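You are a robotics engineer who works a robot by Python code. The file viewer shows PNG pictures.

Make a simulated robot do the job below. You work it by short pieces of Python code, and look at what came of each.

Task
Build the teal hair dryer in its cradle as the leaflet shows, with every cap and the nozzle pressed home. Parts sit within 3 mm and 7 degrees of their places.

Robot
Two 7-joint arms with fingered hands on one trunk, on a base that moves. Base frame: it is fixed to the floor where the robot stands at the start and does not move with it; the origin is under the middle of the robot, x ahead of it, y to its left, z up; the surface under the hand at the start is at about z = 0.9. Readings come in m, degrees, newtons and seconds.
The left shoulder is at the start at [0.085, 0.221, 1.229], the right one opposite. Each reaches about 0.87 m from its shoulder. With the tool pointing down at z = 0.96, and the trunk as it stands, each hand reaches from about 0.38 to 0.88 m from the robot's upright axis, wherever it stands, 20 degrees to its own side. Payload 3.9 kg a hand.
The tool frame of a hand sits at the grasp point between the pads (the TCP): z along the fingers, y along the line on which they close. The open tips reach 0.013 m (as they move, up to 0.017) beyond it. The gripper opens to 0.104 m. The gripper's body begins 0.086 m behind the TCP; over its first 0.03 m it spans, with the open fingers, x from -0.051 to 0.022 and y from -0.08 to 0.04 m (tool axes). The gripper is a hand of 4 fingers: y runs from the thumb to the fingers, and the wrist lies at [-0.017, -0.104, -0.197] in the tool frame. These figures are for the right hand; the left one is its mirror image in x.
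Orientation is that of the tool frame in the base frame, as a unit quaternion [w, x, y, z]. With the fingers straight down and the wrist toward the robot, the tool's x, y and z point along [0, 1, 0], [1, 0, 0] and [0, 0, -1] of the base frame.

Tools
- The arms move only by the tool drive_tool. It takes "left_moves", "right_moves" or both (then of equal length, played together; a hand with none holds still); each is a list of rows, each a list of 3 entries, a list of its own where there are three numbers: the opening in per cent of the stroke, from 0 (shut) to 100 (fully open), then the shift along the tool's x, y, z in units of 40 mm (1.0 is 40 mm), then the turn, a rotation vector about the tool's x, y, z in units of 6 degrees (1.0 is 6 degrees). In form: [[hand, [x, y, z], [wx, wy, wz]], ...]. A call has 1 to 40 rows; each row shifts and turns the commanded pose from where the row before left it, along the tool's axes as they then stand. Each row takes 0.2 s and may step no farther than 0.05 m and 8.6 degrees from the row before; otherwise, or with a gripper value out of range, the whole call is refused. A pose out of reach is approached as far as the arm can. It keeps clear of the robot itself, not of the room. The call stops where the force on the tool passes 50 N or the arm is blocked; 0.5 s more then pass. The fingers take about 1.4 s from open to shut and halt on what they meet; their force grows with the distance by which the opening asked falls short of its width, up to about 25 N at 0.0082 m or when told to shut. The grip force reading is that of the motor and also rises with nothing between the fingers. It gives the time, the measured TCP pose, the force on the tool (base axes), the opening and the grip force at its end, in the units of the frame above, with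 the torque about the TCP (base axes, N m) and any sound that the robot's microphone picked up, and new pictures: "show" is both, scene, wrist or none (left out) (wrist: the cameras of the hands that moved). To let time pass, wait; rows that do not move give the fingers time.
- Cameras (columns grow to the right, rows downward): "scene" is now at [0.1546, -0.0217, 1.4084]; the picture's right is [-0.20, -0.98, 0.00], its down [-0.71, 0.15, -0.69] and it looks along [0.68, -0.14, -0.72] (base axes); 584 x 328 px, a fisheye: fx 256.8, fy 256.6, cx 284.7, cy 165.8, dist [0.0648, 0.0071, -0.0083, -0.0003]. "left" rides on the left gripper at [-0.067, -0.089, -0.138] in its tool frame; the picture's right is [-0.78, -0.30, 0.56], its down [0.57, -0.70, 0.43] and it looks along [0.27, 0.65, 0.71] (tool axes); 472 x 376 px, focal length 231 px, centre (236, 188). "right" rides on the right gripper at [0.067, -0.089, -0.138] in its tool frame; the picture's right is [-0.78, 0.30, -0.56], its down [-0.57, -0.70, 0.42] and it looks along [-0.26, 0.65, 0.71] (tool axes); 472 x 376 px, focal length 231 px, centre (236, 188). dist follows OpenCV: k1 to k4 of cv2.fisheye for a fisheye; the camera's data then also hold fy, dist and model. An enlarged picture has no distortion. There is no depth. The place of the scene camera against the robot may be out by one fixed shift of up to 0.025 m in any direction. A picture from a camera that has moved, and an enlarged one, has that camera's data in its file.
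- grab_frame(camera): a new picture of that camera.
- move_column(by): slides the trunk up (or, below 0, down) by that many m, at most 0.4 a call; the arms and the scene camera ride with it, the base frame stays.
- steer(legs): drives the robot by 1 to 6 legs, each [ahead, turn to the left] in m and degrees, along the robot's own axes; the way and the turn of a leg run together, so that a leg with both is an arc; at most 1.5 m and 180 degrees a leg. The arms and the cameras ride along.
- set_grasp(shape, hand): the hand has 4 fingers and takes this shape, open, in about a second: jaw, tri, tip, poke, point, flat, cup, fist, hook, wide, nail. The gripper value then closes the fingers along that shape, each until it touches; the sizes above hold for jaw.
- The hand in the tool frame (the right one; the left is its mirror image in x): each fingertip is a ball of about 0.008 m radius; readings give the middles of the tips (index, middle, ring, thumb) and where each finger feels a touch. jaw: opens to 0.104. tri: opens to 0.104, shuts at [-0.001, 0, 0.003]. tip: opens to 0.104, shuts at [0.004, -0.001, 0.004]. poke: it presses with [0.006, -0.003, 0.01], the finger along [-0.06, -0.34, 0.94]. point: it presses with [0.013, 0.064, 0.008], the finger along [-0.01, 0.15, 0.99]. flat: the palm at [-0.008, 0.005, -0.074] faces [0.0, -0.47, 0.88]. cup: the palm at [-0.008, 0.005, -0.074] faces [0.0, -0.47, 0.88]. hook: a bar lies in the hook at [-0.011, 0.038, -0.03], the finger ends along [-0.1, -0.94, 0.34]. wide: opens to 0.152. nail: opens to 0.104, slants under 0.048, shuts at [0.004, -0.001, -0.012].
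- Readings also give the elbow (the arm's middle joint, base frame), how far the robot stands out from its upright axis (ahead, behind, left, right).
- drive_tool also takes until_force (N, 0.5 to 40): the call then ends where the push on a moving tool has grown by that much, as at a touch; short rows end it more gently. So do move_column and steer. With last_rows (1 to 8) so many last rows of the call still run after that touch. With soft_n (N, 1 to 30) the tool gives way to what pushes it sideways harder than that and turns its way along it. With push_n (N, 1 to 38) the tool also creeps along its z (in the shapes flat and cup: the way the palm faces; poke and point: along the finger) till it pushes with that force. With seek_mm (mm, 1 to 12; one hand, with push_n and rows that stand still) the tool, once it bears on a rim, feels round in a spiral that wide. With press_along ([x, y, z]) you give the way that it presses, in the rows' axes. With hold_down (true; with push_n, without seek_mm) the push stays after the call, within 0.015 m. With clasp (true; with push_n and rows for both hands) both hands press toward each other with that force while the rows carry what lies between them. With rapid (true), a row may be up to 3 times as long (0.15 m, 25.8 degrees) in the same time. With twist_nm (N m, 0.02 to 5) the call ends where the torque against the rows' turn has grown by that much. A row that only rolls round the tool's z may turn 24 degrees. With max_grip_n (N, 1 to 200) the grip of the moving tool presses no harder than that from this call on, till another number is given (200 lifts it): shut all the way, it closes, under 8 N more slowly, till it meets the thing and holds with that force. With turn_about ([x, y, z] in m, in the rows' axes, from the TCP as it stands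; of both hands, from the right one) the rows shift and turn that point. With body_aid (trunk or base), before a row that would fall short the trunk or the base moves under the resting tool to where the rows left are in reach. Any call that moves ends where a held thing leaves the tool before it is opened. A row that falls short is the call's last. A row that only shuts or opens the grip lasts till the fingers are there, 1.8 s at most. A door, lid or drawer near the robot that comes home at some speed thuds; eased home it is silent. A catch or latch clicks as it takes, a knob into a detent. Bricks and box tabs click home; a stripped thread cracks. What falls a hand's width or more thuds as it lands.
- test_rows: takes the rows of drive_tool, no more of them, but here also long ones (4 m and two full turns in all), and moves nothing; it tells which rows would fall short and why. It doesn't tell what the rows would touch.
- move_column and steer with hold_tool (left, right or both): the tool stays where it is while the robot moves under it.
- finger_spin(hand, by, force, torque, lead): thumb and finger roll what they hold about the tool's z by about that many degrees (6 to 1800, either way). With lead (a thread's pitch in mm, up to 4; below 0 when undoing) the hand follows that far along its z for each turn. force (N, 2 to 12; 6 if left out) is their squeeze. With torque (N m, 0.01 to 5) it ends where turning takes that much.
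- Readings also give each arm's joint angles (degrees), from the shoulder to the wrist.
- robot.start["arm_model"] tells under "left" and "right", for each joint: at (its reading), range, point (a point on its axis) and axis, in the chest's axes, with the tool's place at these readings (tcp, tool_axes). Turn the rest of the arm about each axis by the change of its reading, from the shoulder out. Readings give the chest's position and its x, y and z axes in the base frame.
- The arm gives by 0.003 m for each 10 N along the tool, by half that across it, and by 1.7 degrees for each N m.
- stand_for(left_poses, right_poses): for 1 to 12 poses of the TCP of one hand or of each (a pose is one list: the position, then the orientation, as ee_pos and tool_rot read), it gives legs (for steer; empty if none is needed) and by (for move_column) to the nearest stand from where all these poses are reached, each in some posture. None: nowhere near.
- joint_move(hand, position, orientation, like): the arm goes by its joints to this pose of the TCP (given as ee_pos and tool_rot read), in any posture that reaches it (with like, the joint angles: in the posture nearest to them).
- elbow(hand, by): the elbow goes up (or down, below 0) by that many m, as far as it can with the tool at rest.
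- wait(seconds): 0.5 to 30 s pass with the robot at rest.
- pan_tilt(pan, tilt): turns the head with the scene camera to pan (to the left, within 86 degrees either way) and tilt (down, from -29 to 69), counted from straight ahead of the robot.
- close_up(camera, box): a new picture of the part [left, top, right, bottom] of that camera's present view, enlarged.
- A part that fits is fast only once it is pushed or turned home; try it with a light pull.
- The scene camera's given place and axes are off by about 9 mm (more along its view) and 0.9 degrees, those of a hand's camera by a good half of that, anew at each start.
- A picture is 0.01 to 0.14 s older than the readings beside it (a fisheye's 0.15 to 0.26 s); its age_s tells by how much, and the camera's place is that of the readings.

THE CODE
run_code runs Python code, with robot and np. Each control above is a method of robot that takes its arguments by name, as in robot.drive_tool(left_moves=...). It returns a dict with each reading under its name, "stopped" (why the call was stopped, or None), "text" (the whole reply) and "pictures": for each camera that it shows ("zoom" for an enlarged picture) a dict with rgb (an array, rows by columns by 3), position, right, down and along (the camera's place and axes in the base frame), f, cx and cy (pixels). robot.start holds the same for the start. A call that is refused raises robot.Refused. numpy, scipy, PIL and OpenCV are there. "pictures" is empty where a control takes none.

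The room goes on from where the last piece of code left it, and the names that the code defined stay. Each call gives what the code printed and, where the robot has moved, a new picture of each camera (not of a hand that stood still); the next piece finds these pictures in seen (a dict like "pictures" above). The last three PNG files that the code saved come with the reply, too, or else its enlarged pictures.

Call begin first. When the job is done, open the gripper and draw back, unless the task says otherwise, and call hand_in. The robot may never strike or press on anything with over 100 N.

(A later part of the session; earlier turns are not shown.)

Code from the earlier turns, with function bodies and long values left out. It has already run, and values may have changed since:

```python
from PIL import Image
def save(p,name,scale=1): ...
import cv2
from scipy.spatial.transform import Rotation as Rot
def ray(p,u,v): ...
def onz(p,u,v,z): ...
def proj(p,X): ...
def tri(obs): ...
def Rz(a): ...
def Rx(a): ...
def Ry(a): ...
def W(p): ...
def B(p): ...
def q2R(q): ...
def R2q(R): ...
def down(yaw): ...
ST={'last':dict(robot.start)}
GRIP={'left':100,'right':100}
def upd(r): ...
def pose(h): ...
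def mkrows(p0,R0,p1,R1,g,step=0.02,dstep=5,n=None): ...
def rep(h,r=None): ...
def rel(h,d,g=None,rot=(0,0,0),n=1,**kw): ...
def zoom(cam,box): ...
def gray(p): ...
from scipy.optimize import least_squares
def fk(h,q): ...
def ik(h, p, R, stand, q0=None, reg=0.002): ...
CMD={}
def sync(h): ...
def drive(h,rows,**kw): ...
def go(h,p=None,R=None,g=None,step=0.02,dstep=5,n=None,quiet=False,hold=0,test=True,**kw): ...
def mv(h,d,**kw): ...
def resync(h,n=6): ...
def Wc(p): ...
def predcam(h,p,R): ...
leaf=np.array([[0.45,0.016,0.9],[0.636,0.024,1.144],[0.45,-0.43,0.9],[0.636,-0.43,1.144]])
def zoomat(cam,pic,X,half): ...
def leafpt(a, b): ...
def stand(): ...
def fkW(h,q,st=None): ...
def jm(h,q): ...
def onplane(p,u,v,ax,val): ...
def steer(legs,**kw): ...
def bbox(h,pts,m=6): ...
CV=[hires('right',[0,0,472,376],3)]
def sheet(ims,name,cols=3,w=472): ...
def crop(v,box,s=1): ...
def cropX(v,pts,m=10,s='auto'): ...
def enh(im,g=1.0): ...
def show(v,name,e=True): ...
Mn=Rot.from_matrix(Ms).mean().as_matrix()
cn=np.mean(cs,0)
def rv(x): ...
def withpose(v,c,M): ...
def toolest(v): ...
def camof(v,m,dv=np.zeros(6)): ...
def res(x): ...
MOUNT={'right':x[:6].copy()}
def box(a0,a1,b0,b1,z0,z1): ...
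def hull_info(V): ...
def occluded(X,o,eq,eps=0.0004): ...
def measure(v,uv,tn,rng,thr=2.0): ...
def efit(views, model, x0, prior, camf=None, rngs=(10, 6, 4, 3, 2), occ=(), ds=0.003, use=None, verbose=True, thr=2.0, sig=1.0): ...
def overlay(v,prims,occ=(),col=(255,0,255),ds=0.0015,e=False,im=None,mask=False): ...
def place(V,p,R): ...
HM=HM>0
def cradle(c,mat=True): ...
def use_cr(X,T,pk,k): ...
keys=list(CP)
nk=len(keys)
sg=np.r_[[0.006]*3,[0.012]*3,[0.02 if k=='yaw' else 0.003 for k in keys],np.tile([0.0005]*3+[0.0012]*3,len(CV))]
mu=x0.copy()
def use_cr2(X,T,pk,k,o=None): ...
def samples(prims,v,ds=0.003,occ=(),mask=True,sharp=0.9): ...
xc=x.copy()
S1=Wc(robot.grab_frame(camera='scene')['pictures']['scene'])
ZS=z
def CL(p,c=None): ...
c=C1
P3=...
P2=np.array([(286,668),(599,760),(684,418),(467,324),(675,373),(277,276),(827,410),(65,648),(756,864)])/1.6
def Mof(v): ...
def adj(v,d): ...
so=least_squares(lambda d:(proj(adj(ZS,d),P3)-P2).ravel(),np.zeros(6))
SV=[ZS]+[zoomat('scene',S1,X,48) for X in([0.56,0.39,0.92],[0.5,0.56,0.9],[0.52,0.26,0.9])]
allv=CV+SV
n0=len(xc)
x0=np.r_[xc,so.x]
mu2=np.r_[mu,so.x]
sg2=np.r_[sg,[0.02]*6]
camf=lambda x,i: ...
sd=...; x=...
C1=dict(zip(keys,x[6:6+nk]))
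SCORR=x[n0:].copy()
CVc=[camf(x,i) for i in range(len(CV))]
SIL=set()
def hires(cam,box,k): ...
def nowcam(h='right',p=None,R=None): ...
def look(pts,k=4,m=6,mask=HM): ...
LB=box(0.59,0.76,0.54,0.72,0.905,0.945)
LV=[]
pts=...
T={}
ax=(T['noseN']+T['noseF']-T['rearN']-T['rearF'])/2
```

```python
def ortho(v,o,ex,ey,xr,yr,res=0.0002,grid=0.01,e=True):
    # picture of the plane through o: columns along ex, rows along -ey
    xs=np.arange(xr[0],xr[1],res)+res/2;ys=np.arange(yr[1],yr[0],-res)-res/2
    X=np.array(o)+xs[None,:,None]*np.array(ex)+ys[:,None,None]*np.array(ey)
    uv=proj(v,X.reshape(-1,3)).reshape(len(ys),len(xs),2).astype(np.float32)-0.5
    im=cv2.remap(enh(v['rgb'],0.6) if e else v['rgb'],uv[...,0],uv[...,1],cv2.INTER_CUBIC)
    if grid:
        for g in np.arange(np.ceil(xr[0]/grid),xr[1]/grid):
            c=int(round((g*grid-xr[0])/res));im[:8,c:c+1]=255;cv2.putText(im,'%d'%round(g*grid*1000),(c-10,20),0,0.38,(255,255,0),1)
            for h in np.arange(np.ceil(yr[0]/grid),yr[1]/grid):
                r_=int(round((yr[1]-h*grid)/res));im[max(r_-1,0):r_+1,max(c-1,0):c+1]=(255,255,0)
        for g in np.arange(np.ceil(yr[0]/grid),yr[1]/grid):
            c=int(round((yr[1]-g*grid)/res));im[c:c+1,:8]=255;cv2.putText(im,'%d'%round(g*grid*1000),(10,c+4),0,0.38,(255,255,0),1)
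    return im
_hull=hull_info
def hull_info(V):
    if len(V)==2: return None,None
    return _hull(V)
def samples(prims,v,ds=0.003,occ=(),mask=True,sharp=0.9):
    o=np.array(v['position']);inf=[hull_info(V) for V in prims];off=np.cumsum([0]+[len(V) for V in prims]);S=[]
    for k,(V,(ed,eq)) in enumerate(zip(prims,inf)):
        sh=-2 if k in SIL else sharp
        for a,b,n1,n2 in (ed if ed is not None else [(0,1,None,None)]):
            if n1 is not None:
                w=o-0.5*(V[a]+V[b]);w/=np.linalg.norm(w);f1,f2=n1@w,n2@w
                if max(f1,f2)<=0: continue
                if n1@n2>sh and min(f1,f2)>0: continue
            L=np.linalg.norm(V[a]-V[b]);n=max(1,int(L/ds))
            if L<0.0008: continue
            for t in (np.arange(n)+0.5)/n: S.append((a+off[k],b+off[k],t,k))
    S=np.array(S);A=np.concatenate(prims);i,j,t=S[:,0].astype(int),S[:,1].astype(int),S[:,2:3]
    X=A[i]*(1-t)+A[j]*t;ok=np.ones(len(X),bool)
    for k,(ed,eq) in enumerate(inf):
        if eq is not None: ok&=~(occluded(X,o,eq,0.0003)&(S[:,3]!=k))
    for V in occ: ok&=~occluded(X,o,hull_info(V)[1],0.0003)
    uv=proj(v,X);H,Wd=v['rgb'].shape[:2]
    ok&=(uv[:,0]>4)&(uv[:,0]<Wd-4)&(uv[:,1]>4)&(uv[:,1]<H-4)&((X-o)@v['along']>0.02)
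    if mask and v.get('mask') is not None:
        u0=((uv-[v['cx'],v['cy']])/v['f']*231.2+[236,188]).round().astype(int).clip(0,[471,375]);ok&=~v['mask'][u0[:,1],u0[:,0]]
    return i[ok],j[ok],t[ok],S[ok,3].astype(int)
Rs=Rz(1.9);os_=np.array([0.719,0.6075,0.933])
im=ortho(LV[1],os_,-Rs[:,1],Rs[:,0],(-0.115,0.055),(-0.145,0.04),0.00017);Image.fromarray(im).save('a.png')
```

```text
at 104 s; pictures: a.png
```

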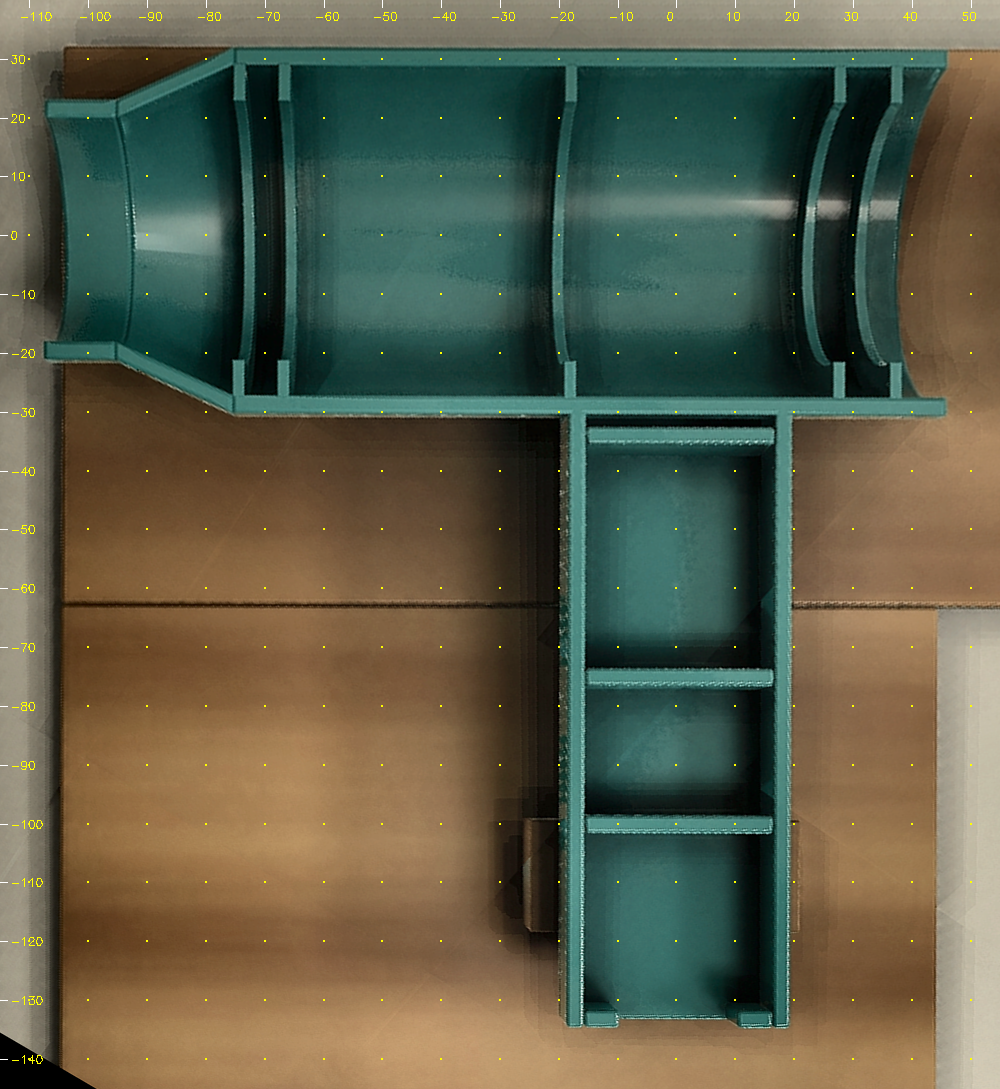

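```python
go('right',[0.62,0.45,1.1],down(60));go('right',[0.58,0.36,1.08],down(90))
def setg(h,g,n=1,**kw):
    GRIP[h]=g;return drive(h,[[float(g),[0,0,0],[0,0,0]]]*n,**kw)
def sview(X,half=40):
    s=Wc(robot.grab_frame(camera='scene')['pictures']['scene']);z=zoomat('scene',adj(s,SCORR),X,half);z['cam']='scene';return adj(z,SCORR)
ims=[];TIPS={}
for sh in ['jaw','tri','tip','nail']:
    upd(robot.set_grasp(shape=sh,hand='right'))
    for g in [100,60,38,20,3]:
        r=setg('right',g);TIPS[sh,g]=np.array(r['right_fingertips']);print(sh,g,r['right_width'],r['right_fingertips'])
        if g==38: ims.append(sview(CMD['right'][0]+[0,0,0.04],55)['rgb'])
sheet([enh(i) for i in ims],'a.png',2,560)
```

```text
right p [0.6219 0.4505 1.0996] y [ 0.501  0.865 -0.002] z [ 0.002 -0.004 -1.   ] F [0.8 0.1 0.8] w 0.1035 gf 0.1 elb [0.511 0.012 1.237] 
right p [0.5781 0.3586 1.0802] y [-0.002  1.    -0.003] z [ 0.003 -0.003 -1.   ] F [0.  0.3 0.1] w 0.1035 gf 0.0 elb [ 0.464 -0.069  1.242] 
jaw 100 0.1035 [[0.012, 0.0586, 0.0036], [-0.0111, 0.0596, 0.004], [-0.0346, 0.0604, 0.0004], [0.0002, -0.0601, 0.0012]]
jaw 60 0.0622 [[0.0099, 0.0379, 0.0038], [-0.0109, 0.0383, 0.0038], [-0.0327, 0.0399, 0.0], [-0.0005, -0.0377, 0.0022]]
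jaw 38 0.0401 [[0.0091, 0.0272, 0.0044], [-0.0104, 0.0282, 0.0038], [-0.0318, 0.0276, 0.0012], [0.0001, -0.0274, 0.0021]]
jaw 20 0.0222 [[0.0079, 0.0184, 0.0039], [-0.0109, 0.0181, 0.0029], [-0.0314, 0.019, 0.0002], [0.0003, -0.0187, 0.0025]]
jaw 3 0.0042 [[0.0071, 0.009, 0.0034], [-0.0108, 0.0091, 0.0042], [-0.0295, 0.0107, 0.0014], [-0.0001, -0.0079, 0.0031]]
tri 100 0.1041 [[0.012, 0.059, 0.0035], [-0.0104, 0.0602, 0.0037], [-0.0295, -0.0067, -0.0539], [0.0001, -0.0602, 0.0013]]
tri 60 0.0587 [[0.0098, 0.0384, 0.0039], [-0.0102, 0.0366, 0.0043], [-0.0297, -0.0067, -0.0547], [-0.0002, -0.0368, 0.0038]]
tri 38 0.0372 [[0.0096, 0.0281, 0.0042], [-0.0107, 0.0283, 0.0037], [-0.0301, -0.0068, -0.0539], [-0.0001, -0.0269, 0.0029]]
tri 20 0.0198 [[0.008, 0.0135, 0.0024], [-0.011, 0.0152, 0.0027], [-0.0305, -0.0076, -0.0555], [0.0014, -0.0136, 0.0007]]
tri 3 0.0054 [[0.0066, 0.0073, 0.0032], [-0.0107, 0.0061, 0.0013], [-0.0303, -0.007, -0.0552], [0.0021, -0.0052, 0.0012]]
tip 100 0.095 [[0.0116, 0.0566, 0.0035], [-0.0103, -0.0043, -0.0457], [-0.0313, -0.0067, -0.0535], [0.0003, -0.0598, 0.0012]]
tip 60 0.0628 [[0.0104, 0.0383, 0.0042], [-0.0115, -0.0042, -0.0457], [-0.0313, -0.0067, -0.0535], [-0.0005, -0.0393, 0.0027]]
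tip 38 0.0394 [[0.0091, 0.0263, 0.0041], [-0.0114, -0.0036, -0.0458], [-0.0295, -0.0074, -0.0546], [0.0001, -0.028, 0.003]]
tip 20 0.019 [[0.0074, 0.0148, 0.004], [-0.0114, -0.0036, -0.0458], [-0.0303, -0.0079, -0.0542], [0.0006, -0.0149, 0.0019]]
tip 3 0.0059 [[0.0071, 0.0028, 0.0019], [-0.0107, -0.0033, -0.051], [-0.0295, -0.007, -0.0576], [-0.0014, -0.0057, 0.0016]]
nail 100 0.104 [[0.0118, 0.0584, 0.0024], [-0.011, -0.0046, -0.0461], [-0.0308, -0.0064, -0.0543], [-0.0004, -0.0601, 0.0005]]
nail 60 0.065 [[0.0096, 0.0304, -0.0019], [-0.011, -0.0025, -0.0481], [-0.0298, -0.0071, -0.0558], [0.0012, -0.0333, -0.0012]]
nail 38 0.0391 [[0.0099, 0.0263, -0.0117], [-0.0103, -0.0029, -0.0462], [-0.0293, -0.0074, -0.0541], [0.001, -0.0287, -0.0137]]
nail 20 0.0206 [[0.0095, 0.0174, -0.012], [-0.0103, -0.0029, -0.0462], [-0.0293, -0.0074, -0.0541], [0.0003, -0.0191, -0.0133]]
nail 3 0.0049 [[0.0076, 0.0071, -0.013], [-0.0105, -0.0028, -0.0472], [-0.0296, -0.0066, -0.0556], [0.0016, -0.0112, -0.0144]]
at 137 s; pictures: scene, right, a.png
```

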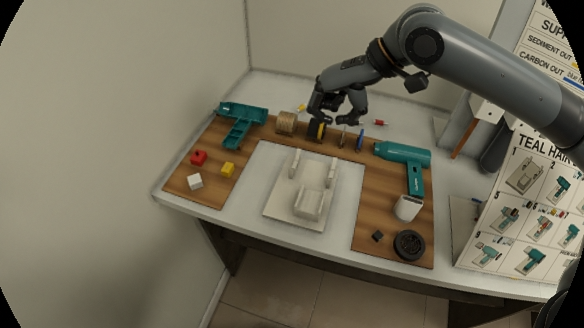

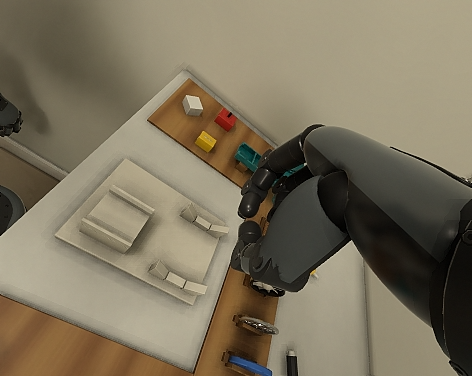

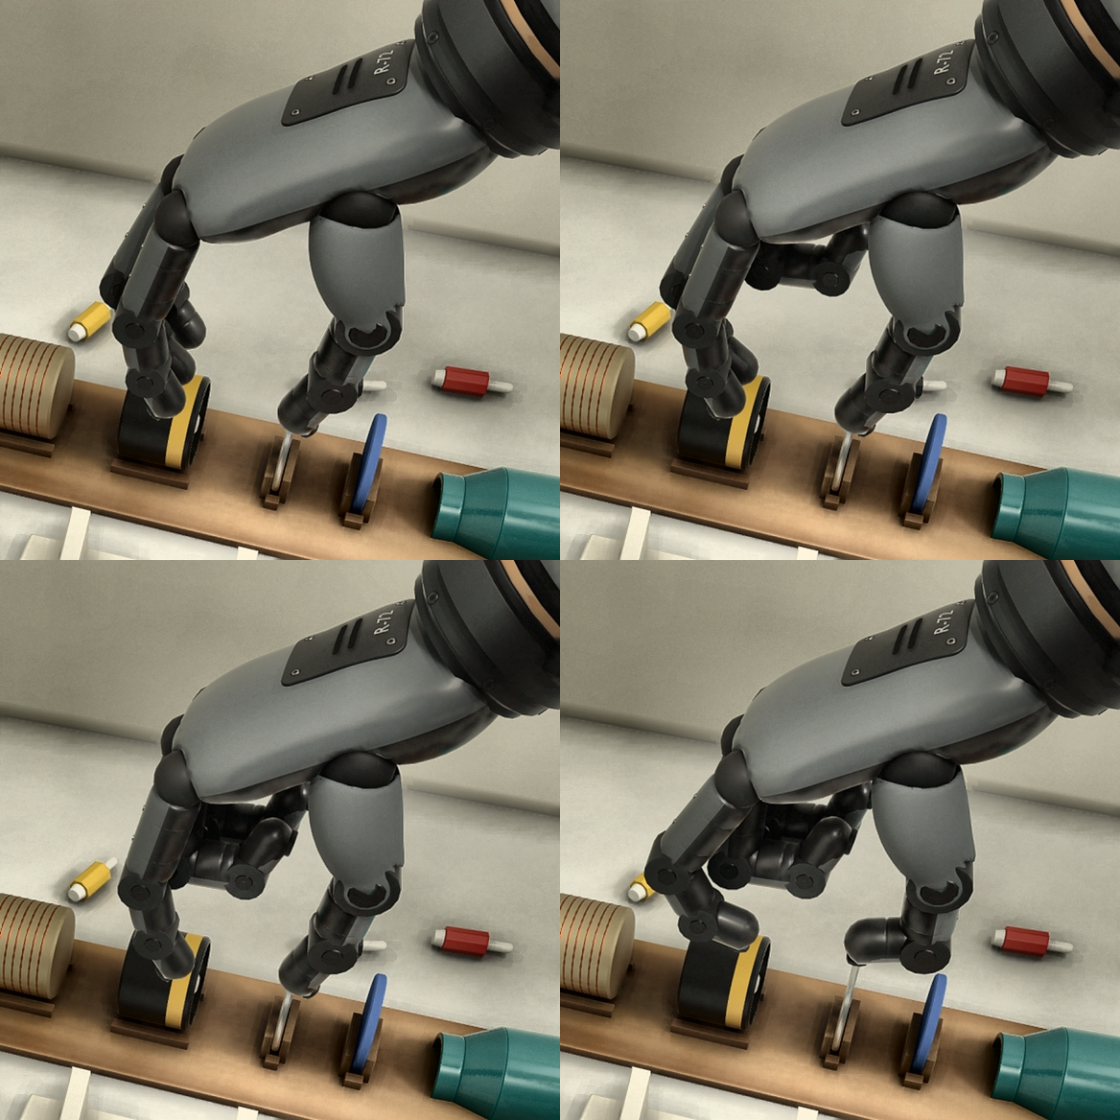

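```python
upd(robot.set_grasp(shape='tri',hand='right'));GRIP['right']=100
SP=dict(Ro=0.031,Ri=0.028,br=-0.0453,bc=0.0758,bn=0.0955,be=0.1078,No=0.0222,Ni=0.0195,ho=0.019,hi=0.0162,ae=-0.1352,r1=0.0748,r2=0.0672,r3=0.01845,r4=-0.02725,r5=-0.037,rt=0.0018,h1=-0.0347,h2=-0.0759,h3=-0.1007,ht=0.0027,hd=-0.0005)
def shell(s):
    L=[]
    def seg(a0,b0,a1,b1,z=0): L.append(np.array([[a0,b0,z],[a1,b1,z]]))
    for g in(1,-1):
        if g==1: seg(s['Ro'],s['br'],s['Ro'],s['bc'])
        else: seg(-s['Ro'],s['br'],-s['Ro'],-s['ho']);seg(-s['Ro'],s['ho'],-s['Ro'],s['bc']);seg(-s['Ro'],-s['hi'],-s['Ro'],s['hi'])
        seg(g*s['Ro'],s['bc'],g*s['No'],s['bn']);seg(g*s['No'],s['bn'],g*s['No'],s['be']);seg(g*s['Ni'],s['bn'],g*s['Ni'],s['be'])
        seg(g*s['No'],s['be'],g*s['Ni'],s['be']);seg(g*s['Ro'],s['br'],g*s['Ri'],s['br'])
        rb=[s[k] for k in('r1','r2','r3','r4','r5')]
        for b0,b1 in zip(rb[1:3],rb[2:4]): seg(g*s['Ri'],b0-0.002,g*s['Ri'],b1+0.002)
        for b in rb:
            for d in(-1,1): seg(g*0.0272,b+d*s['rt']/2,g*0.0225,b+d*s['rt']/2)
        seg(-s['Ro']-0.001,g*s['ho'],s['ae'],g*s['ho']);seg(-s['Ro']-0.001,g*s['hi'],s['ae'],g*s['hi']);seg(s['ae'],g*s['hi'],s['ae'],g*s['ho'])
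    for k in('h1','h2','h3'):
        for d in(-1,1): seg(s[k]+d*s['ht']/2,-0.015,s[k]+d*s['ht']/2,0.015,s['hd'])
    return L
def PR(x,p0,R0): return p0+x[:3],rv(x[3:6])@R0
def placed(prims,p,R): return [place(V,p,R) for V in prims]
sk=list(SP);ns=len(sk)
LV2=LV+[cropX(CVc[i],LB,s=1) for i in(4,6)]+[adj(zoomat('scene',adj(S1,SCORR),[0.67,0.63,0.93],45),SCORR)]
p0=os_+Rs@[0.0007,-0.0005,0]
x0=np.r_[np.zeros(6),[SP[k] for k in sk],np.zeros(6*len(LV2))];sg3=np.r_[[0.003]*3,[0.03]*3,[0.001]*ns,np.tile([0.0005]*3+[0.0012]*3,len(LV2))]
camf=lambda x,i:adj(LV2[i],x[6+ns+6*i:12+ns+6*i])
x,sd=efit(LV2,lambda x,i:placed(shell(dict(zip(sk,x[6:6+ns]))),*PR(x,p0,Rs)),x0,lambda x:(x-x0)/sg3,camf,rngs=(5,3,2),ds=0.002)
SP1=dict(zip(sk,x[6:6+ns]));print({k:round(float(a)*1000,2) for k,a in SP1.items()});pL,RL=PR(x,p0,Rs);print(pL,Rot.from_matrix(RL).as_euler('xyz',degrees=True),sd[:6]);print((x[6+ns:].reshape(-1,6)*[1000,1000,1000,57,57,57]).round(2))
sheet([overlay(cropX(camf(x,i),place(box(-0.14,0.035,-0.05,0.11,0,0),pL,RL)),placed(shell(SP1),pL,RL),ds=0.002) for i in(0,4)],'a.png',2,750)
```

```text
n [580, 580, 580, 579, 580] med [0.1, 0.26, 0.11, 0.09, 0.12]
{'Ro': 30.96, 'Ri': 27.88, 'br': -45.06, 'bc': 75.97, 'bn': 95.8, 'be': 107.84, 'No': 22.0, 'Ni': 19.04, 'ho': 18.89, 'hi': 16.08, 'ae': -134.83, 'r1': 74.94, 'r2': 67.36, 'r3': 18.81, 'r4': -26.75, 'r5': -36.35, 'rt': 2.0, 'h1': -34.32, 'h2': -75.29, 'h3': -100.29, 'ht': 2.9, 'hd': -0.37}
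[0.719  0.6072 0.9344] [ 0.0359 -0.0996  1.7445] [0.0004 0.0004 0.0005 0.0012 0.0016 0.0009]
[[ 0.07 -0.    0.03  0.01 -0.04  0.05]
 [ 0.06  0.24  0.08  0.02  0.04  0.02]
 [-0.23 -0.08  0.03  0.01 -0.02 -0.  ]
 [ 0.02 -0.12 -0.09 -0.03  0.   -0.05]
 [ 0.1  -0.05 -0.08 -0.03  0.04 -0.05]]
at 138 s; pictures: scene, right, a.png
```

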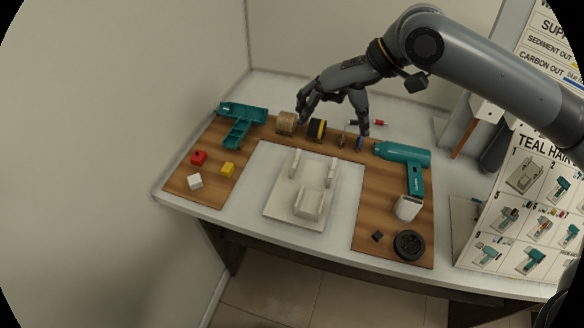

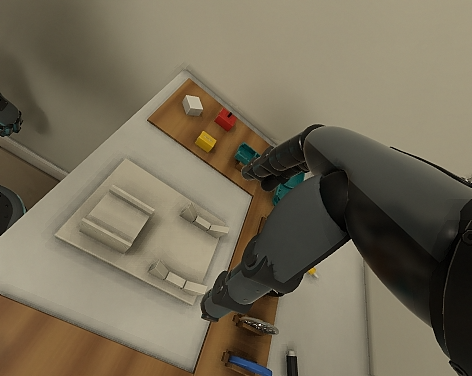

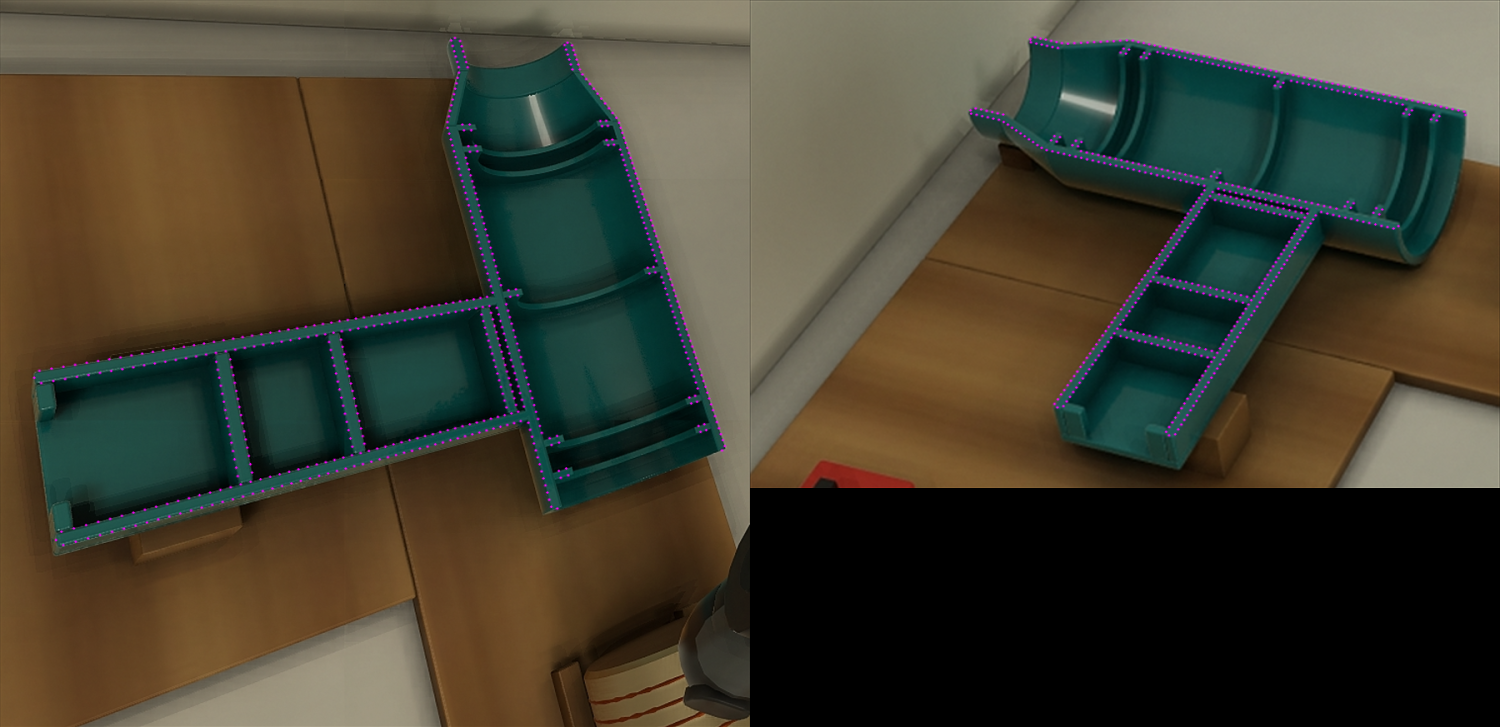

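```python
def toolest(v):
    p=0.5*v['tool'][0]+0.5*v['read'][0]
    R=Rot.from_matrix([v['tool'][1],v['read'][1]]).mean().as_matrix();return p,R
YW=1.75
def Fw(h='right'): return W(ST['last'][h+'_contact_force'])
def still(h='right',n=4):
    r=drive(h,[[float(GRIP[h]),[0,0,0],[0,0,0]]]*n);return Fw(h)
go('right',[0.56,0.505,1.02],down(90+YW),g=20)
go('right',[0.56,0.505,0.92])
F0=still();print(F0)
for i in range(14):
    mv('right',[0,0,-0.001],quiet=True,hold=3);F=Fw()-F0;print(CMD['right'][0][2].round(4),pose('right')[0][2],F.round(1),[ (k,v) for k,v in ST['last'].items() if 'touch' in k])
    if F[2]>3: break
print(ST['last']['text'])
go('right',[0.56,0.505,1.0])
```

```text
right p [0.559  0.5052 1.0184] y [-0.029  1.     0.   ] z [ 0.  0. -1.] F [ 0.3 -0.3  0.1] w 0.0196 gf 0.0 elb [0.512 0.057 1.188] 
right p [0.5607 0.5066 0.9201] y [-0.029  1.     0.003] z [ 0.001  0.003 -1.   ] F [-0.2 -0.   0.2] w 0.0207 gf 0.1 elb [0.504 0.061 1.147] 
[-0.0825 -0.7023  0.9   ]
0.919 0.9186 [-0.1  1.7 -0.9] []
0.918 0.9179 [ 0.   2.1 -0.5] []
0.917 0.9179 [-0.3  1.3 -0.8] []
0.916 0.9166 [ 0.2 -0.1 -1.5] []
0.915 0.915 [ 0.2 -0.1 -0.6] []
0.914 0.9147 [ 0.3  0.7 -0.2] []
0.913 0.9133 [0.5 0.7 1.1] [('right_touch', [None, None, None, [0.0038, -0.0223, 0.0135]])]
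0.912 0.9132 [-1.4 -0.1  1.6] [('right_touch', [None, None, None, [0.0038, -0.0234, 0.0128]])]
0.911 0.9135 [-0.   0.2  5. ] [('right_touch', [None, None, None, [0.0046, -0.022, 0.0141]])]
clock: 153.4
left_ee_pos: [0.3894, 0.4469, 0.4167]
left_tool_rot: [-0.158, 0.801, 0.572, -0.077]
left_contact_force: [0.6, -0.6, 0.6]
left_mean force: [0.22, -0.2, 0.05]
left_moment: [0.02, 0.02, -0.02]
left_width: 0.021
left_finger_force: 0.0
left_shape: jaw
left_fingertips: [[-0.0088, 0.0183, 0.0043], [0.0104, 0.0183, 0.0037], [0.0306, 0.0181, -0.0001], [0.0004, -0.0188, 0.003]]
left_joint angles: [-26.9, 8.0, -12.9, 52.0, -2.2, -7.9, 3.0]
left_elbow: [0.2245, 0.4268, 0.9568]
right_ee_pos: [0.7531, 0.0491, 0.9135]
right_tool_rot: [-0.001, 0.314, 0.949, 0.001]
right_contact_force: [-0.4, -0.3, 5.9]
right_mean force: [-0.03, -0.28, 5.07]
right_moment: [-0.1, 0.13, -0.01]
right_width: 0.0183
right_finger_force: 0.0
right_shape: tri
right_fingertips: [[0.0083, 0.0183, 0.0034], [-0.0108, 0.0179, 0.004], [-0.0306, -0.008, -0.0542], [0.0007, -0.0187, 0.0041]]
right_touch: [-, -, -, [0.0046, -0.022, 0.0141]]
right_joint angles: [57.4, 47.7, -66.3, 105.2, 71.0, -49.2, 0.4]
right_elbow: [0.4318, -0.2632, 1.1409]
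right joints allow a turn about the tool's z of: [160.0, -170.0]
trunk travel left (down, up): [-0.675, 0.265]
robot x, y, heading: [0.2074, 0.1721, -13.0]
stands out: [0.616, 0.24, 0.355, 0.443]
chest position: [0.2078, 0.1735, 1.2231]
chest axes: [[0.9746, -0.224, 0.0006], [0.224, 0.9746, 0.0], [-0.0006, 0.0001, 1.0]]
head pan, tilt: [-6.0, 50.0]
right p [0.5589 0.5057 0.9997] y [-0.029  1.     0.001] z [ 0.002  0.001 -1.   ] F [-0.1  0.7  0.7] w 0.0222 gf 0.0 elb [0.512 0.053 1.181]
at 155 s; pictures: scene, right
```

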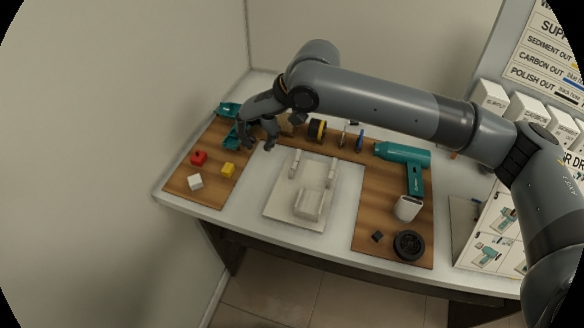

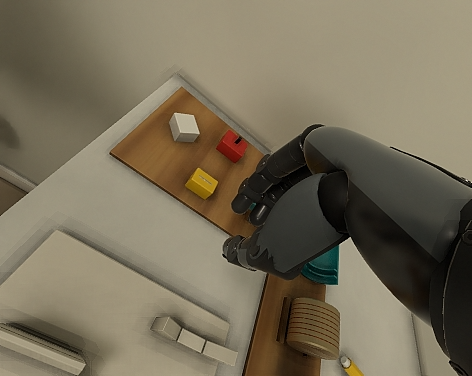

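```python
def upd(r):
    old={k:v for k,v in ST['last'].items() if not any(w in k for w in('touch','mean force'))}
    ST['last']={**old,**{k:v for k,v in r.items() if k!='pictures'}}; return r
def Fw(h='right'): return W(ST['last'].get(h+'_mean force',ST['last'][h+'_contact_force']))
def leafdist(X):
    a=leaf[0];e1=leaf[1]-leaf[0];e2=np.array([0,-0.45,0]);d=np.array(X)-a
    s=np.clip(d@e1/(e1@e1),0,1);t=np.clip(d@e2/(e2@e2),0,1);return np.linalg.norm(d-s*e1-t*e2)
def rep(h,r=None):
    s=ST['last'];p,R=pose(h);e=W(s[h+'_elbow'])
    print(h,'p',p,'err',((p-CMD[h][0])*1000).round(1),'F',Fw(h).round(1),'w',s[h+'_width'],'gf',s[h+'_finger_force'],'elb',e.round(2),'leaf %.2f'%leafdist(e),s.get(h+'_touch',''), 'STOP '+str(r['stopped']) if r is not None and r['stopped'] else '')
RG=RL@down(90);pG=place(np.array([-0.0497,0,-0.003]),pL,RL);print(pG)
RG=down(90+YW)
go('right',pG+[0,0,0.07],RG,g=58)
go('right',pG+[0,0,0.022],hold=2)
v=look(place(box(-0.14,0.035,-0.05,0.11,0,0),pL,RL),3)
Image.fromarray(overlay(crop(v,[0,0,9999,9999],'auto'),placed(shell(SP1),pL,RL))).save('a.png')
show(crop(sview(pG,35),[0,0,584,584],1.3),'b.png')
```

```text
[0.6694 0.6057 0.9314]
right p [0.6703 0.6049 1.    ] err [ 0.9 -0.8 -1.4] F [0.6 0.1 0. ] w 0.0574 gf 0.0 elb [0.5  0.2  1.19] leaf 0.23  
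right p [0.6697 0.6072 0.9562] err [0.4 1.4 2.8] F [-0.1 -0.  -0.5] w 0.0574 gf 0.2 elb [0.5  0.21 1.18] leaf 0.22
at 158 s; pictures: scene, right, a.png, b.png
```

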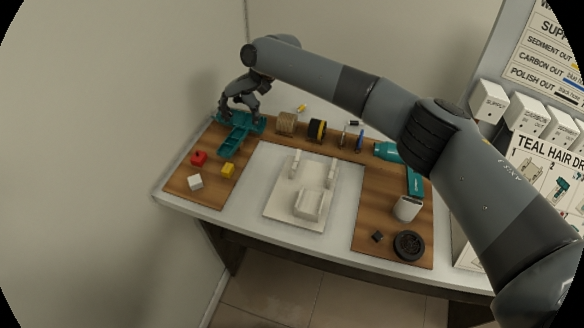

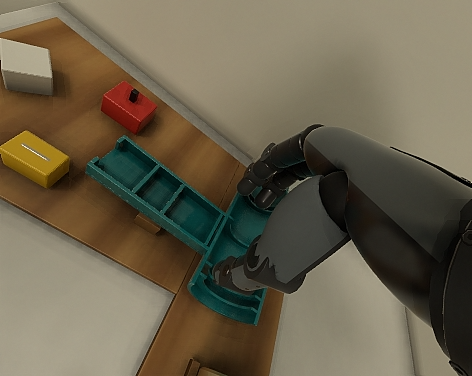

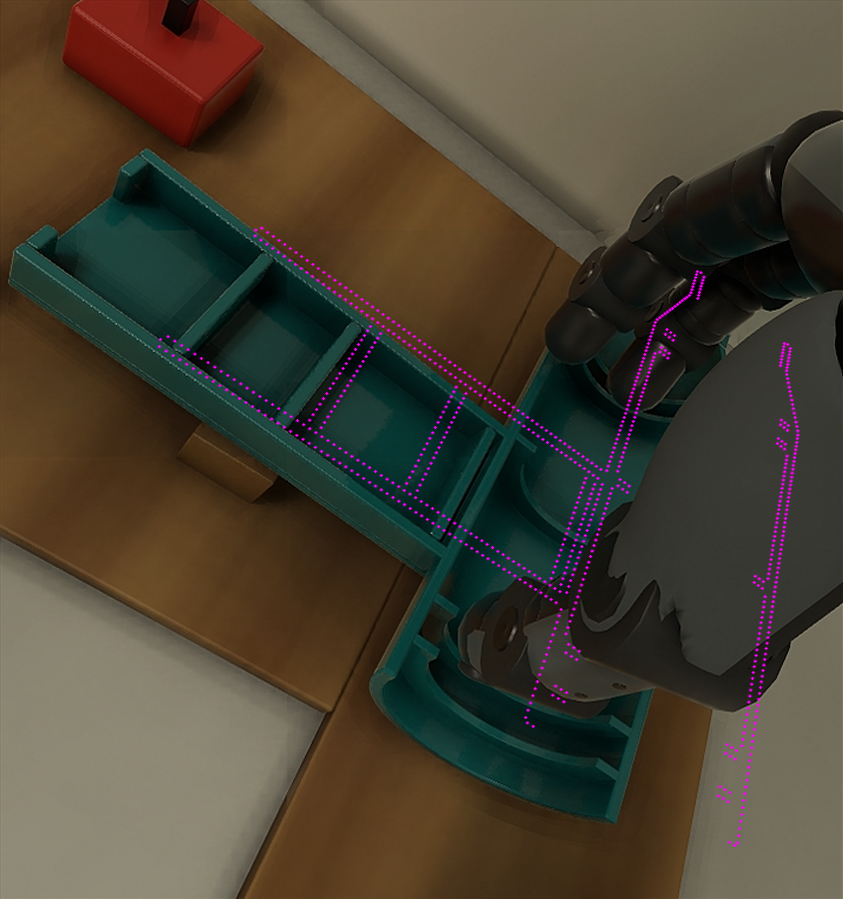

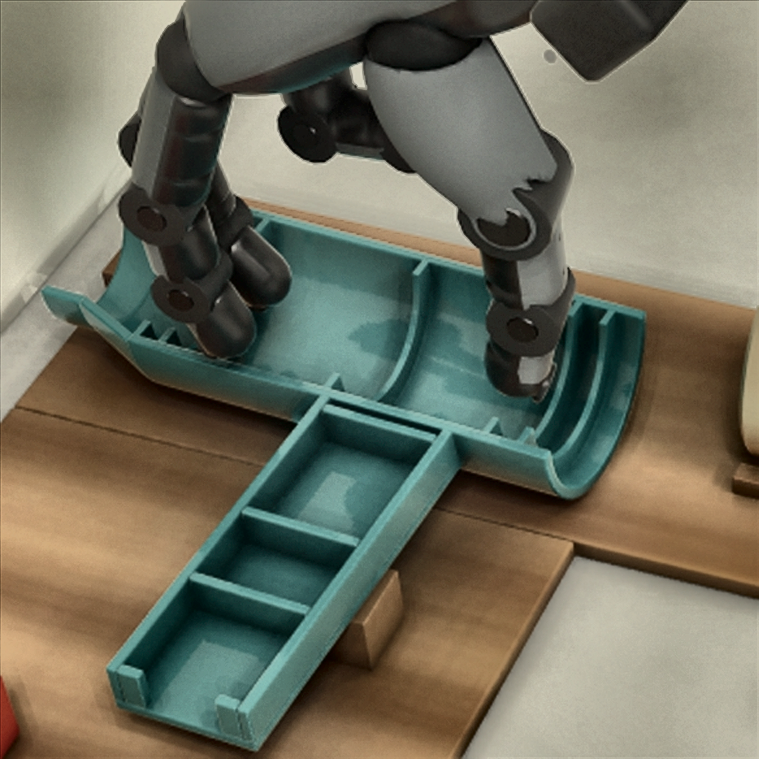

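```python
print(ST['last']['text'])
va=v
go('right',pG+[0,0,0.08],hold=2)
SB=place(box(-0.17,0.035,-0.05,0.11,0,0),pL,RL)
vb=look(SB,3);vs=sview([0.66,0.62,0.93],45)
def fitpose(views,prims,p0,R0,sp=0.01,sr=0.1,rngs=(12,8,5,3,2),vn=(0.0005,0.0012),ds=0.002,**kw):
    x0=np.zeros(6+6*len(views));sg=np.r_[np.ones(3)*sp,np.ones(3)*sr,np.tile([vn[0]]*3+[vn[1]]*3,len(views))]
    x,sd=efit(views,lambda x,i:placed(prims,*PR(x,p0,R0)),x0,lambda x:x/sg,lambda x,i:adj(views[i],x[6+6*i:12+6*i]),rngs=rngs,ds=ds,**kw)
    p,R=PR(x,p0,R0);print('pose',p,Rot.from_matrix(R).as_euler('xyz',degrees=True).round(2),'sd',(sd[:3]*1000).round(2),np.degrees(sd[3:6]).round(2))
    return p,R,[adj(views[i],x[6+6*i:12+6*i]) for i in range(len(views))]
SH=shell(SP1)
sheet([overlay(crop(w,[0,0,9999,9999],'auto'),placed(SH,pL,RL)) for w in(vb,vs)],'a.png',2,700)
```

```text
clock: 158.1
left_ee_pos: [0.3896, 0.4468, 0.4166]
left_tool_rot: [-0.159, 0.801, 0.572, -0.077]
left_contact_force: [0.3, -0.4, 0.1]
left_mean force: [0.3, 0.01, 0.04]
left_moment: [-0.04, -0.02, 0.01]
left_width: 0.021
left_finger_force: 0.1
left_shape: jaw
left_fingertips: [[-0.0088, 0.0183, 0.0043], [0.0104, 0.0183, 0.0037], [0.0306, 0.0181, -0.0001], [0.0004, -0.0188, 0.003]]
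left_joint angles: [-26.8, 8.0, -12.9, 51.8, -2.2, -7.8, 3.0]
left_elbow: [0.2243, 0.4272, 0.9534]
right_ee_pos: [0.9019, 0.0614, 0.9562]
right_tool_rot: [-0.001, 0.315, 0.949, 0.0]
right_contact_force: [0.7, 0.1, 0.8]
right_mean force: [-0.11, 0.07, -0.5]
right_moment: [-0.05, 0.03, -0.01]
right_width: 0.0574
right_finger_force: 0.2
right_shape: tri
right_fingertips: [[0.0101, 0.0376, 0.0033], [-0.0118, 0.038, 0.0039], [-0.0306, -0.008, -0.0542], [-0.0004, -0.0386, 0.003]]
right_joint angles: [74.1, 22.7, -61.4, 57.1, 88.5, -56.0, -25.1]
right_elbow: [0.5174, -0.146, 1.1753]
right joints allow a turn about the tool's z of: [120.0, -10.0]
trunk travel left (down, up): [-0.675, 0.265]
robot x, y, heading: [0.2074, 0.1721, -13.0]
stands out: [0.758, 0.24, 0.355, 0.315]
chest position: [0.2081, 0.1737, 1.2227]
chest axes: [[0.9746, -0.2241, -0.0001], [0.2241, 0.9746, -0.0001], [0.0001, 0.0001, 1.0]]
head pan, tilt: [-6.0, 50.0]
right p [0.6711 0.608  1.0116] err [1.7 2.3 0.2] F [-0.3 -0.5 -0. ] w 0.0574 gf 0.1 elb [0.5 0.2 1.2] leaf 0.23
at 159 s; pictures: scene, right, a.png
```

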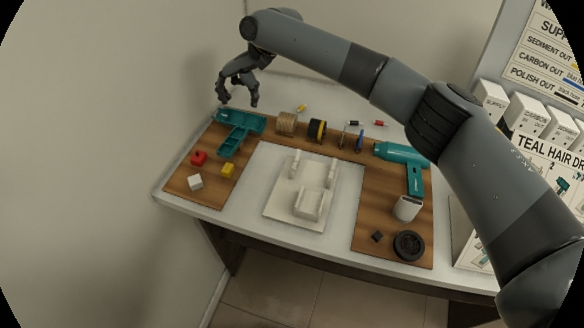

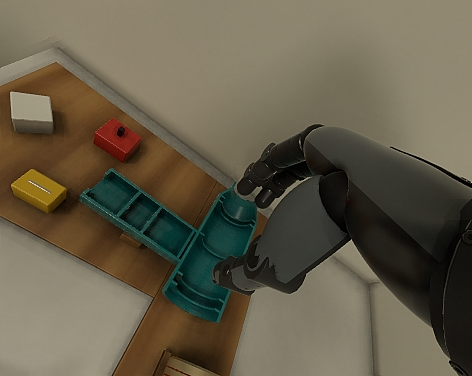

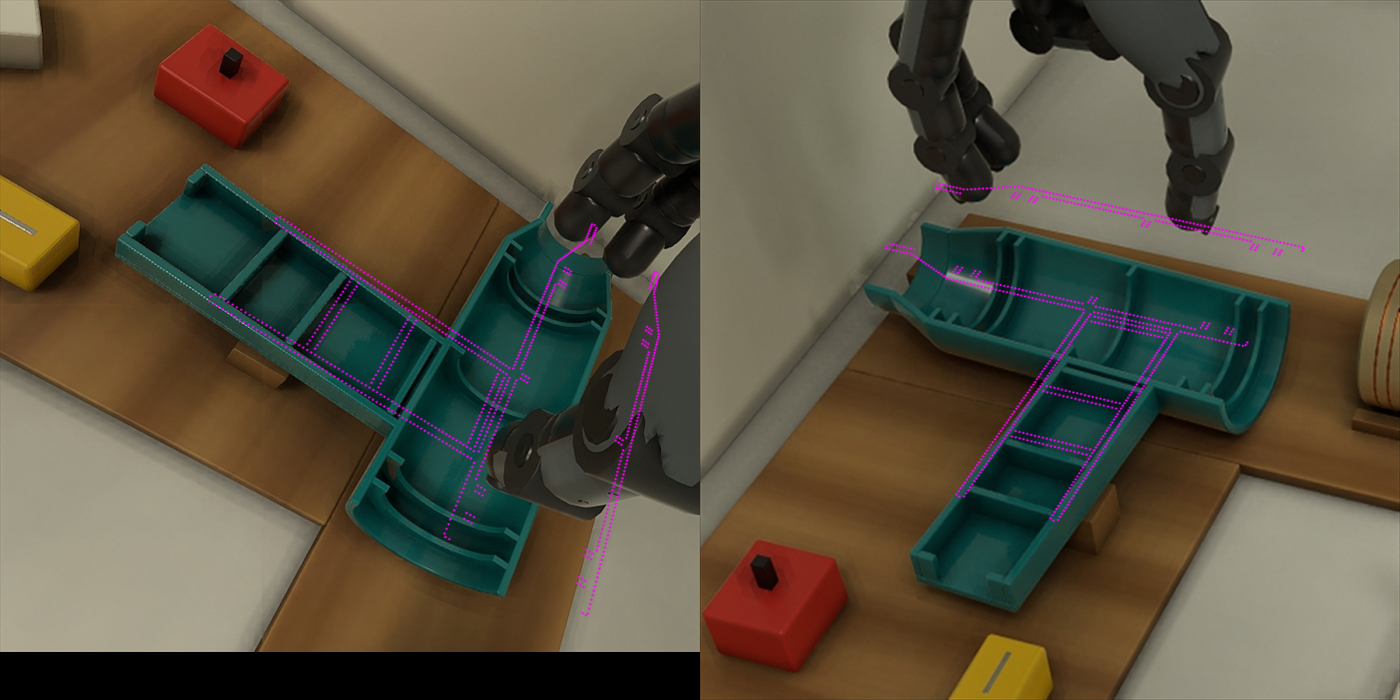

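```python
A=crop(vb,[0,0,9999,9999],'auto');k=A['rgb'].shape[1]/700
q1=onz(A,205*k,165*k,0.9344);q2=onz(A,116*k,240*k,0.9344);q3=onz(A,509*k,596*k,0.9344);print(q1,q2,q3)
def init2d(loc,wor):
    loc=np.array(loc)[:,:2];w=np.array(wor)[:,:2];a=loc-loc.mean(0);b=w-w.mean(0)
    ang=np.degrees(np.arctan2((a[:,0]*b[:,1]-a[:,1]*b[:,0]).sum(),(a*b).sum()));R=Rz(ang);p=w.mean(0)-R[:2,:2]@loc.mean(0);return p,R
pp,RR=init2d([[-0.1348,0.0189],[-0.1348,-0.0189],[0.031,-0.045]],[q1,q2,q3])
pL,RL,vv=fitpose([vb,vs,va],SH,np.r_[pp,0.9344],RR,rngs=(6,4,3,2))
sheet([overlay(crop(w,[0,0,9999,9999],'auto'),placed(SH,pL,RL)) for w in vv[:2]],'a.png',2,600)
```

```text
[0.555  0.6218 0.9344] [0.5537 0.5845 0.9344] [0.7195 0.556  0.9344]
n [439, 578, 398] med [0.14, 0.21, 0.23]
pose [0.6888 0.6001 0.9336] [-0.03 -0.25 -1.54] sd [0.37 0.37 0.37] [0.08 0.07 0.05]
at 159 s; pictures: a.png
```

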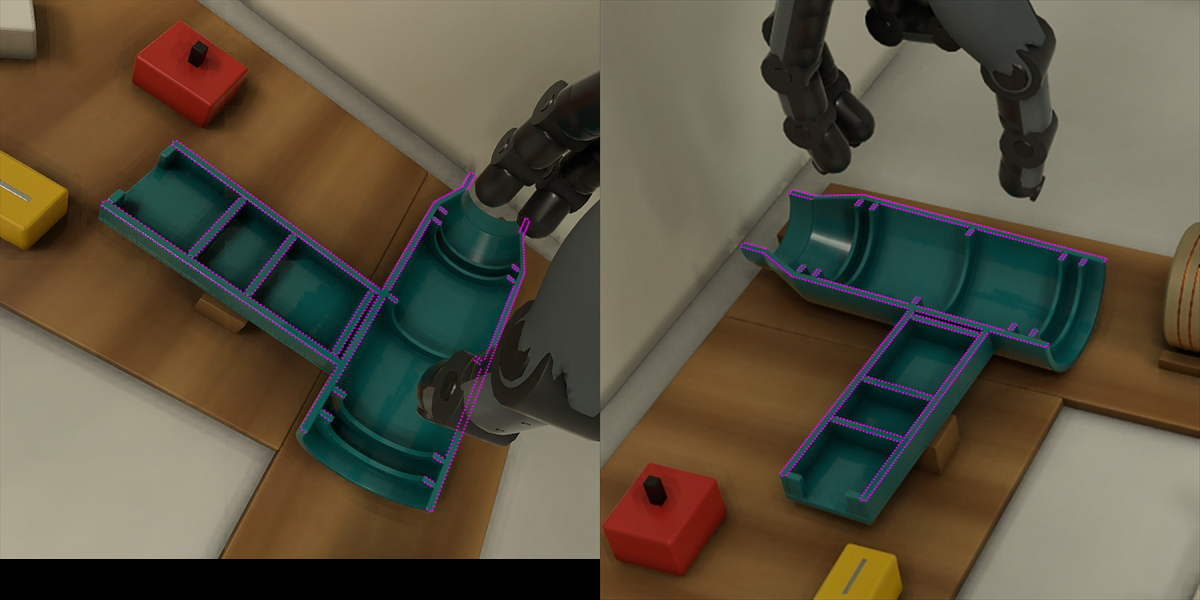

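```python
def look(pts,k=4,m=6,mask=HM,cmd=True):
    uv=proj(nowcam(),pts);v=hires('right',[uv[:,0].min()-m,uv[:,1].min()-m,uv[:,0].max()+m,uv[:,1].max()+m],k);v['mask']=mask
    if cmd:
        c=nowcam();return withpose(v,c['position'],Mof(c))
    return camof(v,MOUNT['right'])
def yawof(R): return np.degrees(np.arctan2(R[1,0],R[0,0]))
def handmask(extra=()):
    M=HM.astype(np.uint8).copy();tips=np.array(ST['last']['right_fingertips']);c=nowcam('right',np.zeros(3),np.eye(3));uv=proj(c,tips)
    M[:]=0;cv2.fillPoly(M,[np.array([(262,150),(315,118),(380,135),(472,175),(472,376),(415,376),(345,250),(290,295),(255,290),(250,240),(270,205)])],1)
    for i,(p,b) in enumerate(zip(uv,[(285,150),(300,170),(310,190),(275,265)])):
        cv2.line(M,tuple(int(a) for a in p),b,1,26 if i<3 else 34)
    return M>0
SBl=box(-0.14,0.035,-0.05,0.11,0,0)
pG=place(np.array([-0.0497,0,-0.003]),pL,RL);RG=down(90+yawof(RL))
go('right',pG+[0,0,0.06],RG);go('right',pG+[0,0,0.022],hold=2)
v=look(place(SBl,pL,RL),3,mask=handmask())
p1,R1,vv=fitpose([v],SH,pL,RL,sp=[0.003,0.003,0.001],sr=[0.004,0.004,0.02],vn=(1e-5,1e-5),rngs=(8,5,3,2))
Image.fromarray(overlay(crop(v,[0,0,9999,9999],'auto'),placed(SH,p1,R1),mask=True)).save('a.png')
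```

```text
right p [0.6385 0.6009 0.9908] err [-0.7 -0.5  0.5] F [-1.3  0.1 -0.3] w 0.0574 gf 0.2 elb [0.51 0.17 1.19] leaf 0.20  
right p [0.6383 0.6021 0.9523] err [-0.8  0.6 -0. ] F [ 0.2 -0.3 -0.2] w 0.0574 gf 0.0 elb [0.5  0.18 1.17] leaf 0.19  
n [318] med [0.13]
pose [0.6906 0.5995 0.9339] [-0.02 -0.19 -1.59] sd [0.07 0.11 0.12] [0.13 0.13 0.08]
at 161 s; pictures: scene, right, a.png
```

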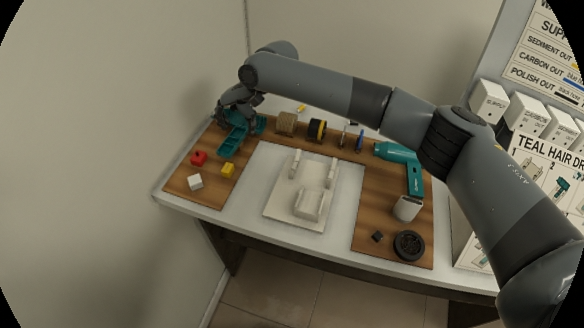

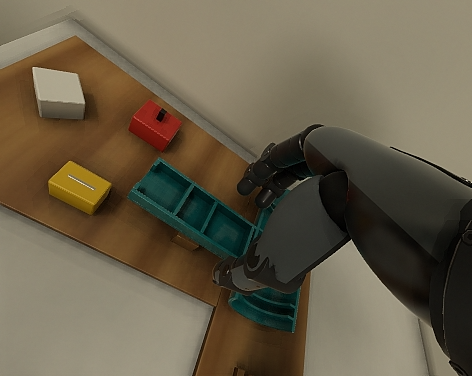

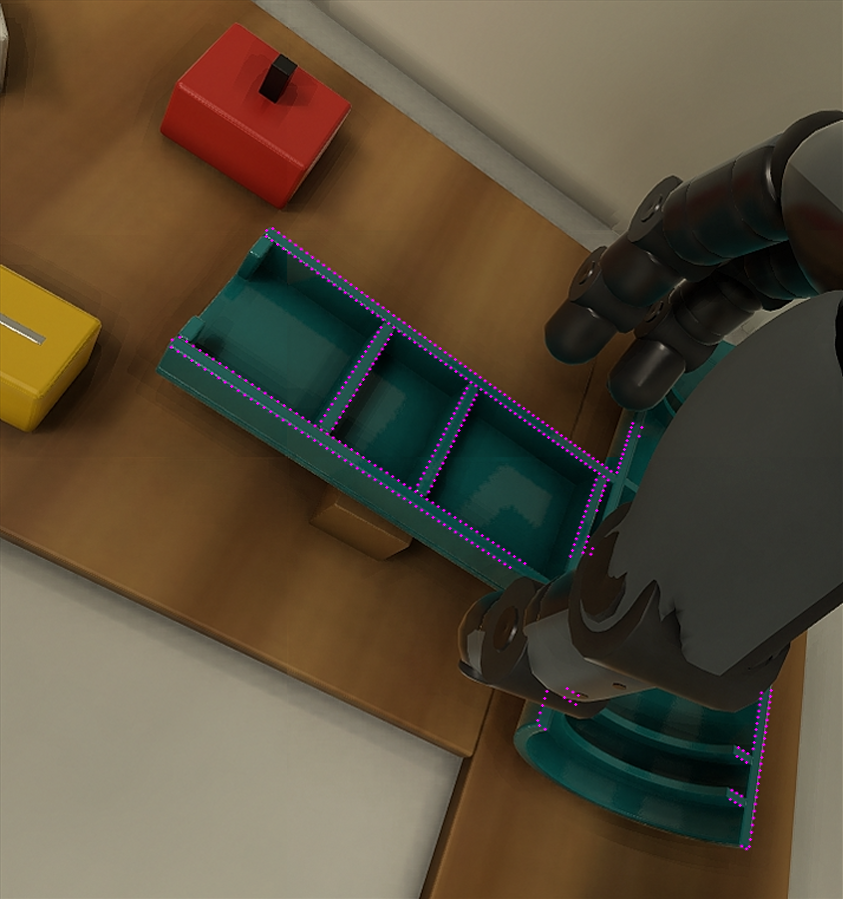

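```python
pG=place(np.array([-0.052,0,-0.0028]),p1,R1);RG=down(90+yawof(R1))
go('right',pG+[0,0,0.022],RG,g=52,hold=2)
go('right',pG+[0,0,0.008],step=0.004,hold=2)
go('right',pG,step=0.003,hold=2)
go('right',place(np.array([-0.0508,0,-0.0028]),p1,R1),g=44,hold=3)
r=setg('right',0,max_grip_n=12);still();rep('right');print(ST['last']['right_fingertips'])
v=look(place(SBl,pL,RL),3,mask=handmask())
p2,R2,vv=fitpose([v],SH,p1,R1,sp=0.003,sr=0.03,vn=(1e-5,1e-5),rngs=(8,5,3,2))
show(crop(sview(pG,35),[0,0,584,584],1.3),'b.png')
```

```text
right p [0.637  0.6003 0.9543] err [-1.6 -0.7  1.4] F [-0.1 -0.2  0. ] w 0.0531 gf 0.1 elb [0.5  0.17 1.17] leaf 0.19  
right p [0.6384 0.6014 0.9398] err [-0.2  0.5  0.9] F [-0.  -0.1 -0.2] w 0.0538 gf 0.0 elb [0.5  0.18 1.16] leaf 0.19  
right p [0.6377 0.6007 0.9334] err [-0.9 -0.2  2.5] F [ 0.1  0.4 -0.2] w 0.0538 gf 0.2 elb [0.51 0.18 1.16] leaf 0.19  
right p [0.6397 0.602  0.9316] err [-0.1  1.1  0.7] F [-0.1  0.  -0.2] w 0.0455 gf 0.2 elb [0.5  0.18 1.16] leaf 0.19  
right p [0.6397 0.6019 0.9315] err [-0.1  1.   0.6] F [ 0.2 -0.1  0.2] w 0.0326 gf 11.3 elb [0.5  0.18 1.16] leaf 0.19 [[0.0096, 0.0178, 0.0039], [-0.0111, 0.0186, 0.0029], None, [0.0002, -0.0199, 0.0026]] 
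[[0.0082, 0.0222, 0.0043], [-0.0118, 0.0237, 0.0035], [-0.0305, -0.0048, -0.064], [-0.0001, -0.0255, 0.003]]
n [180] med [0.22]
pose [0.6909 0.6003 0.9332] [-0.26  0.04 -1.78] sd [0.1  0.18 0.13] [0.22 0.16 0.11]
at 168 s; pictures: scene, right, b.png
```

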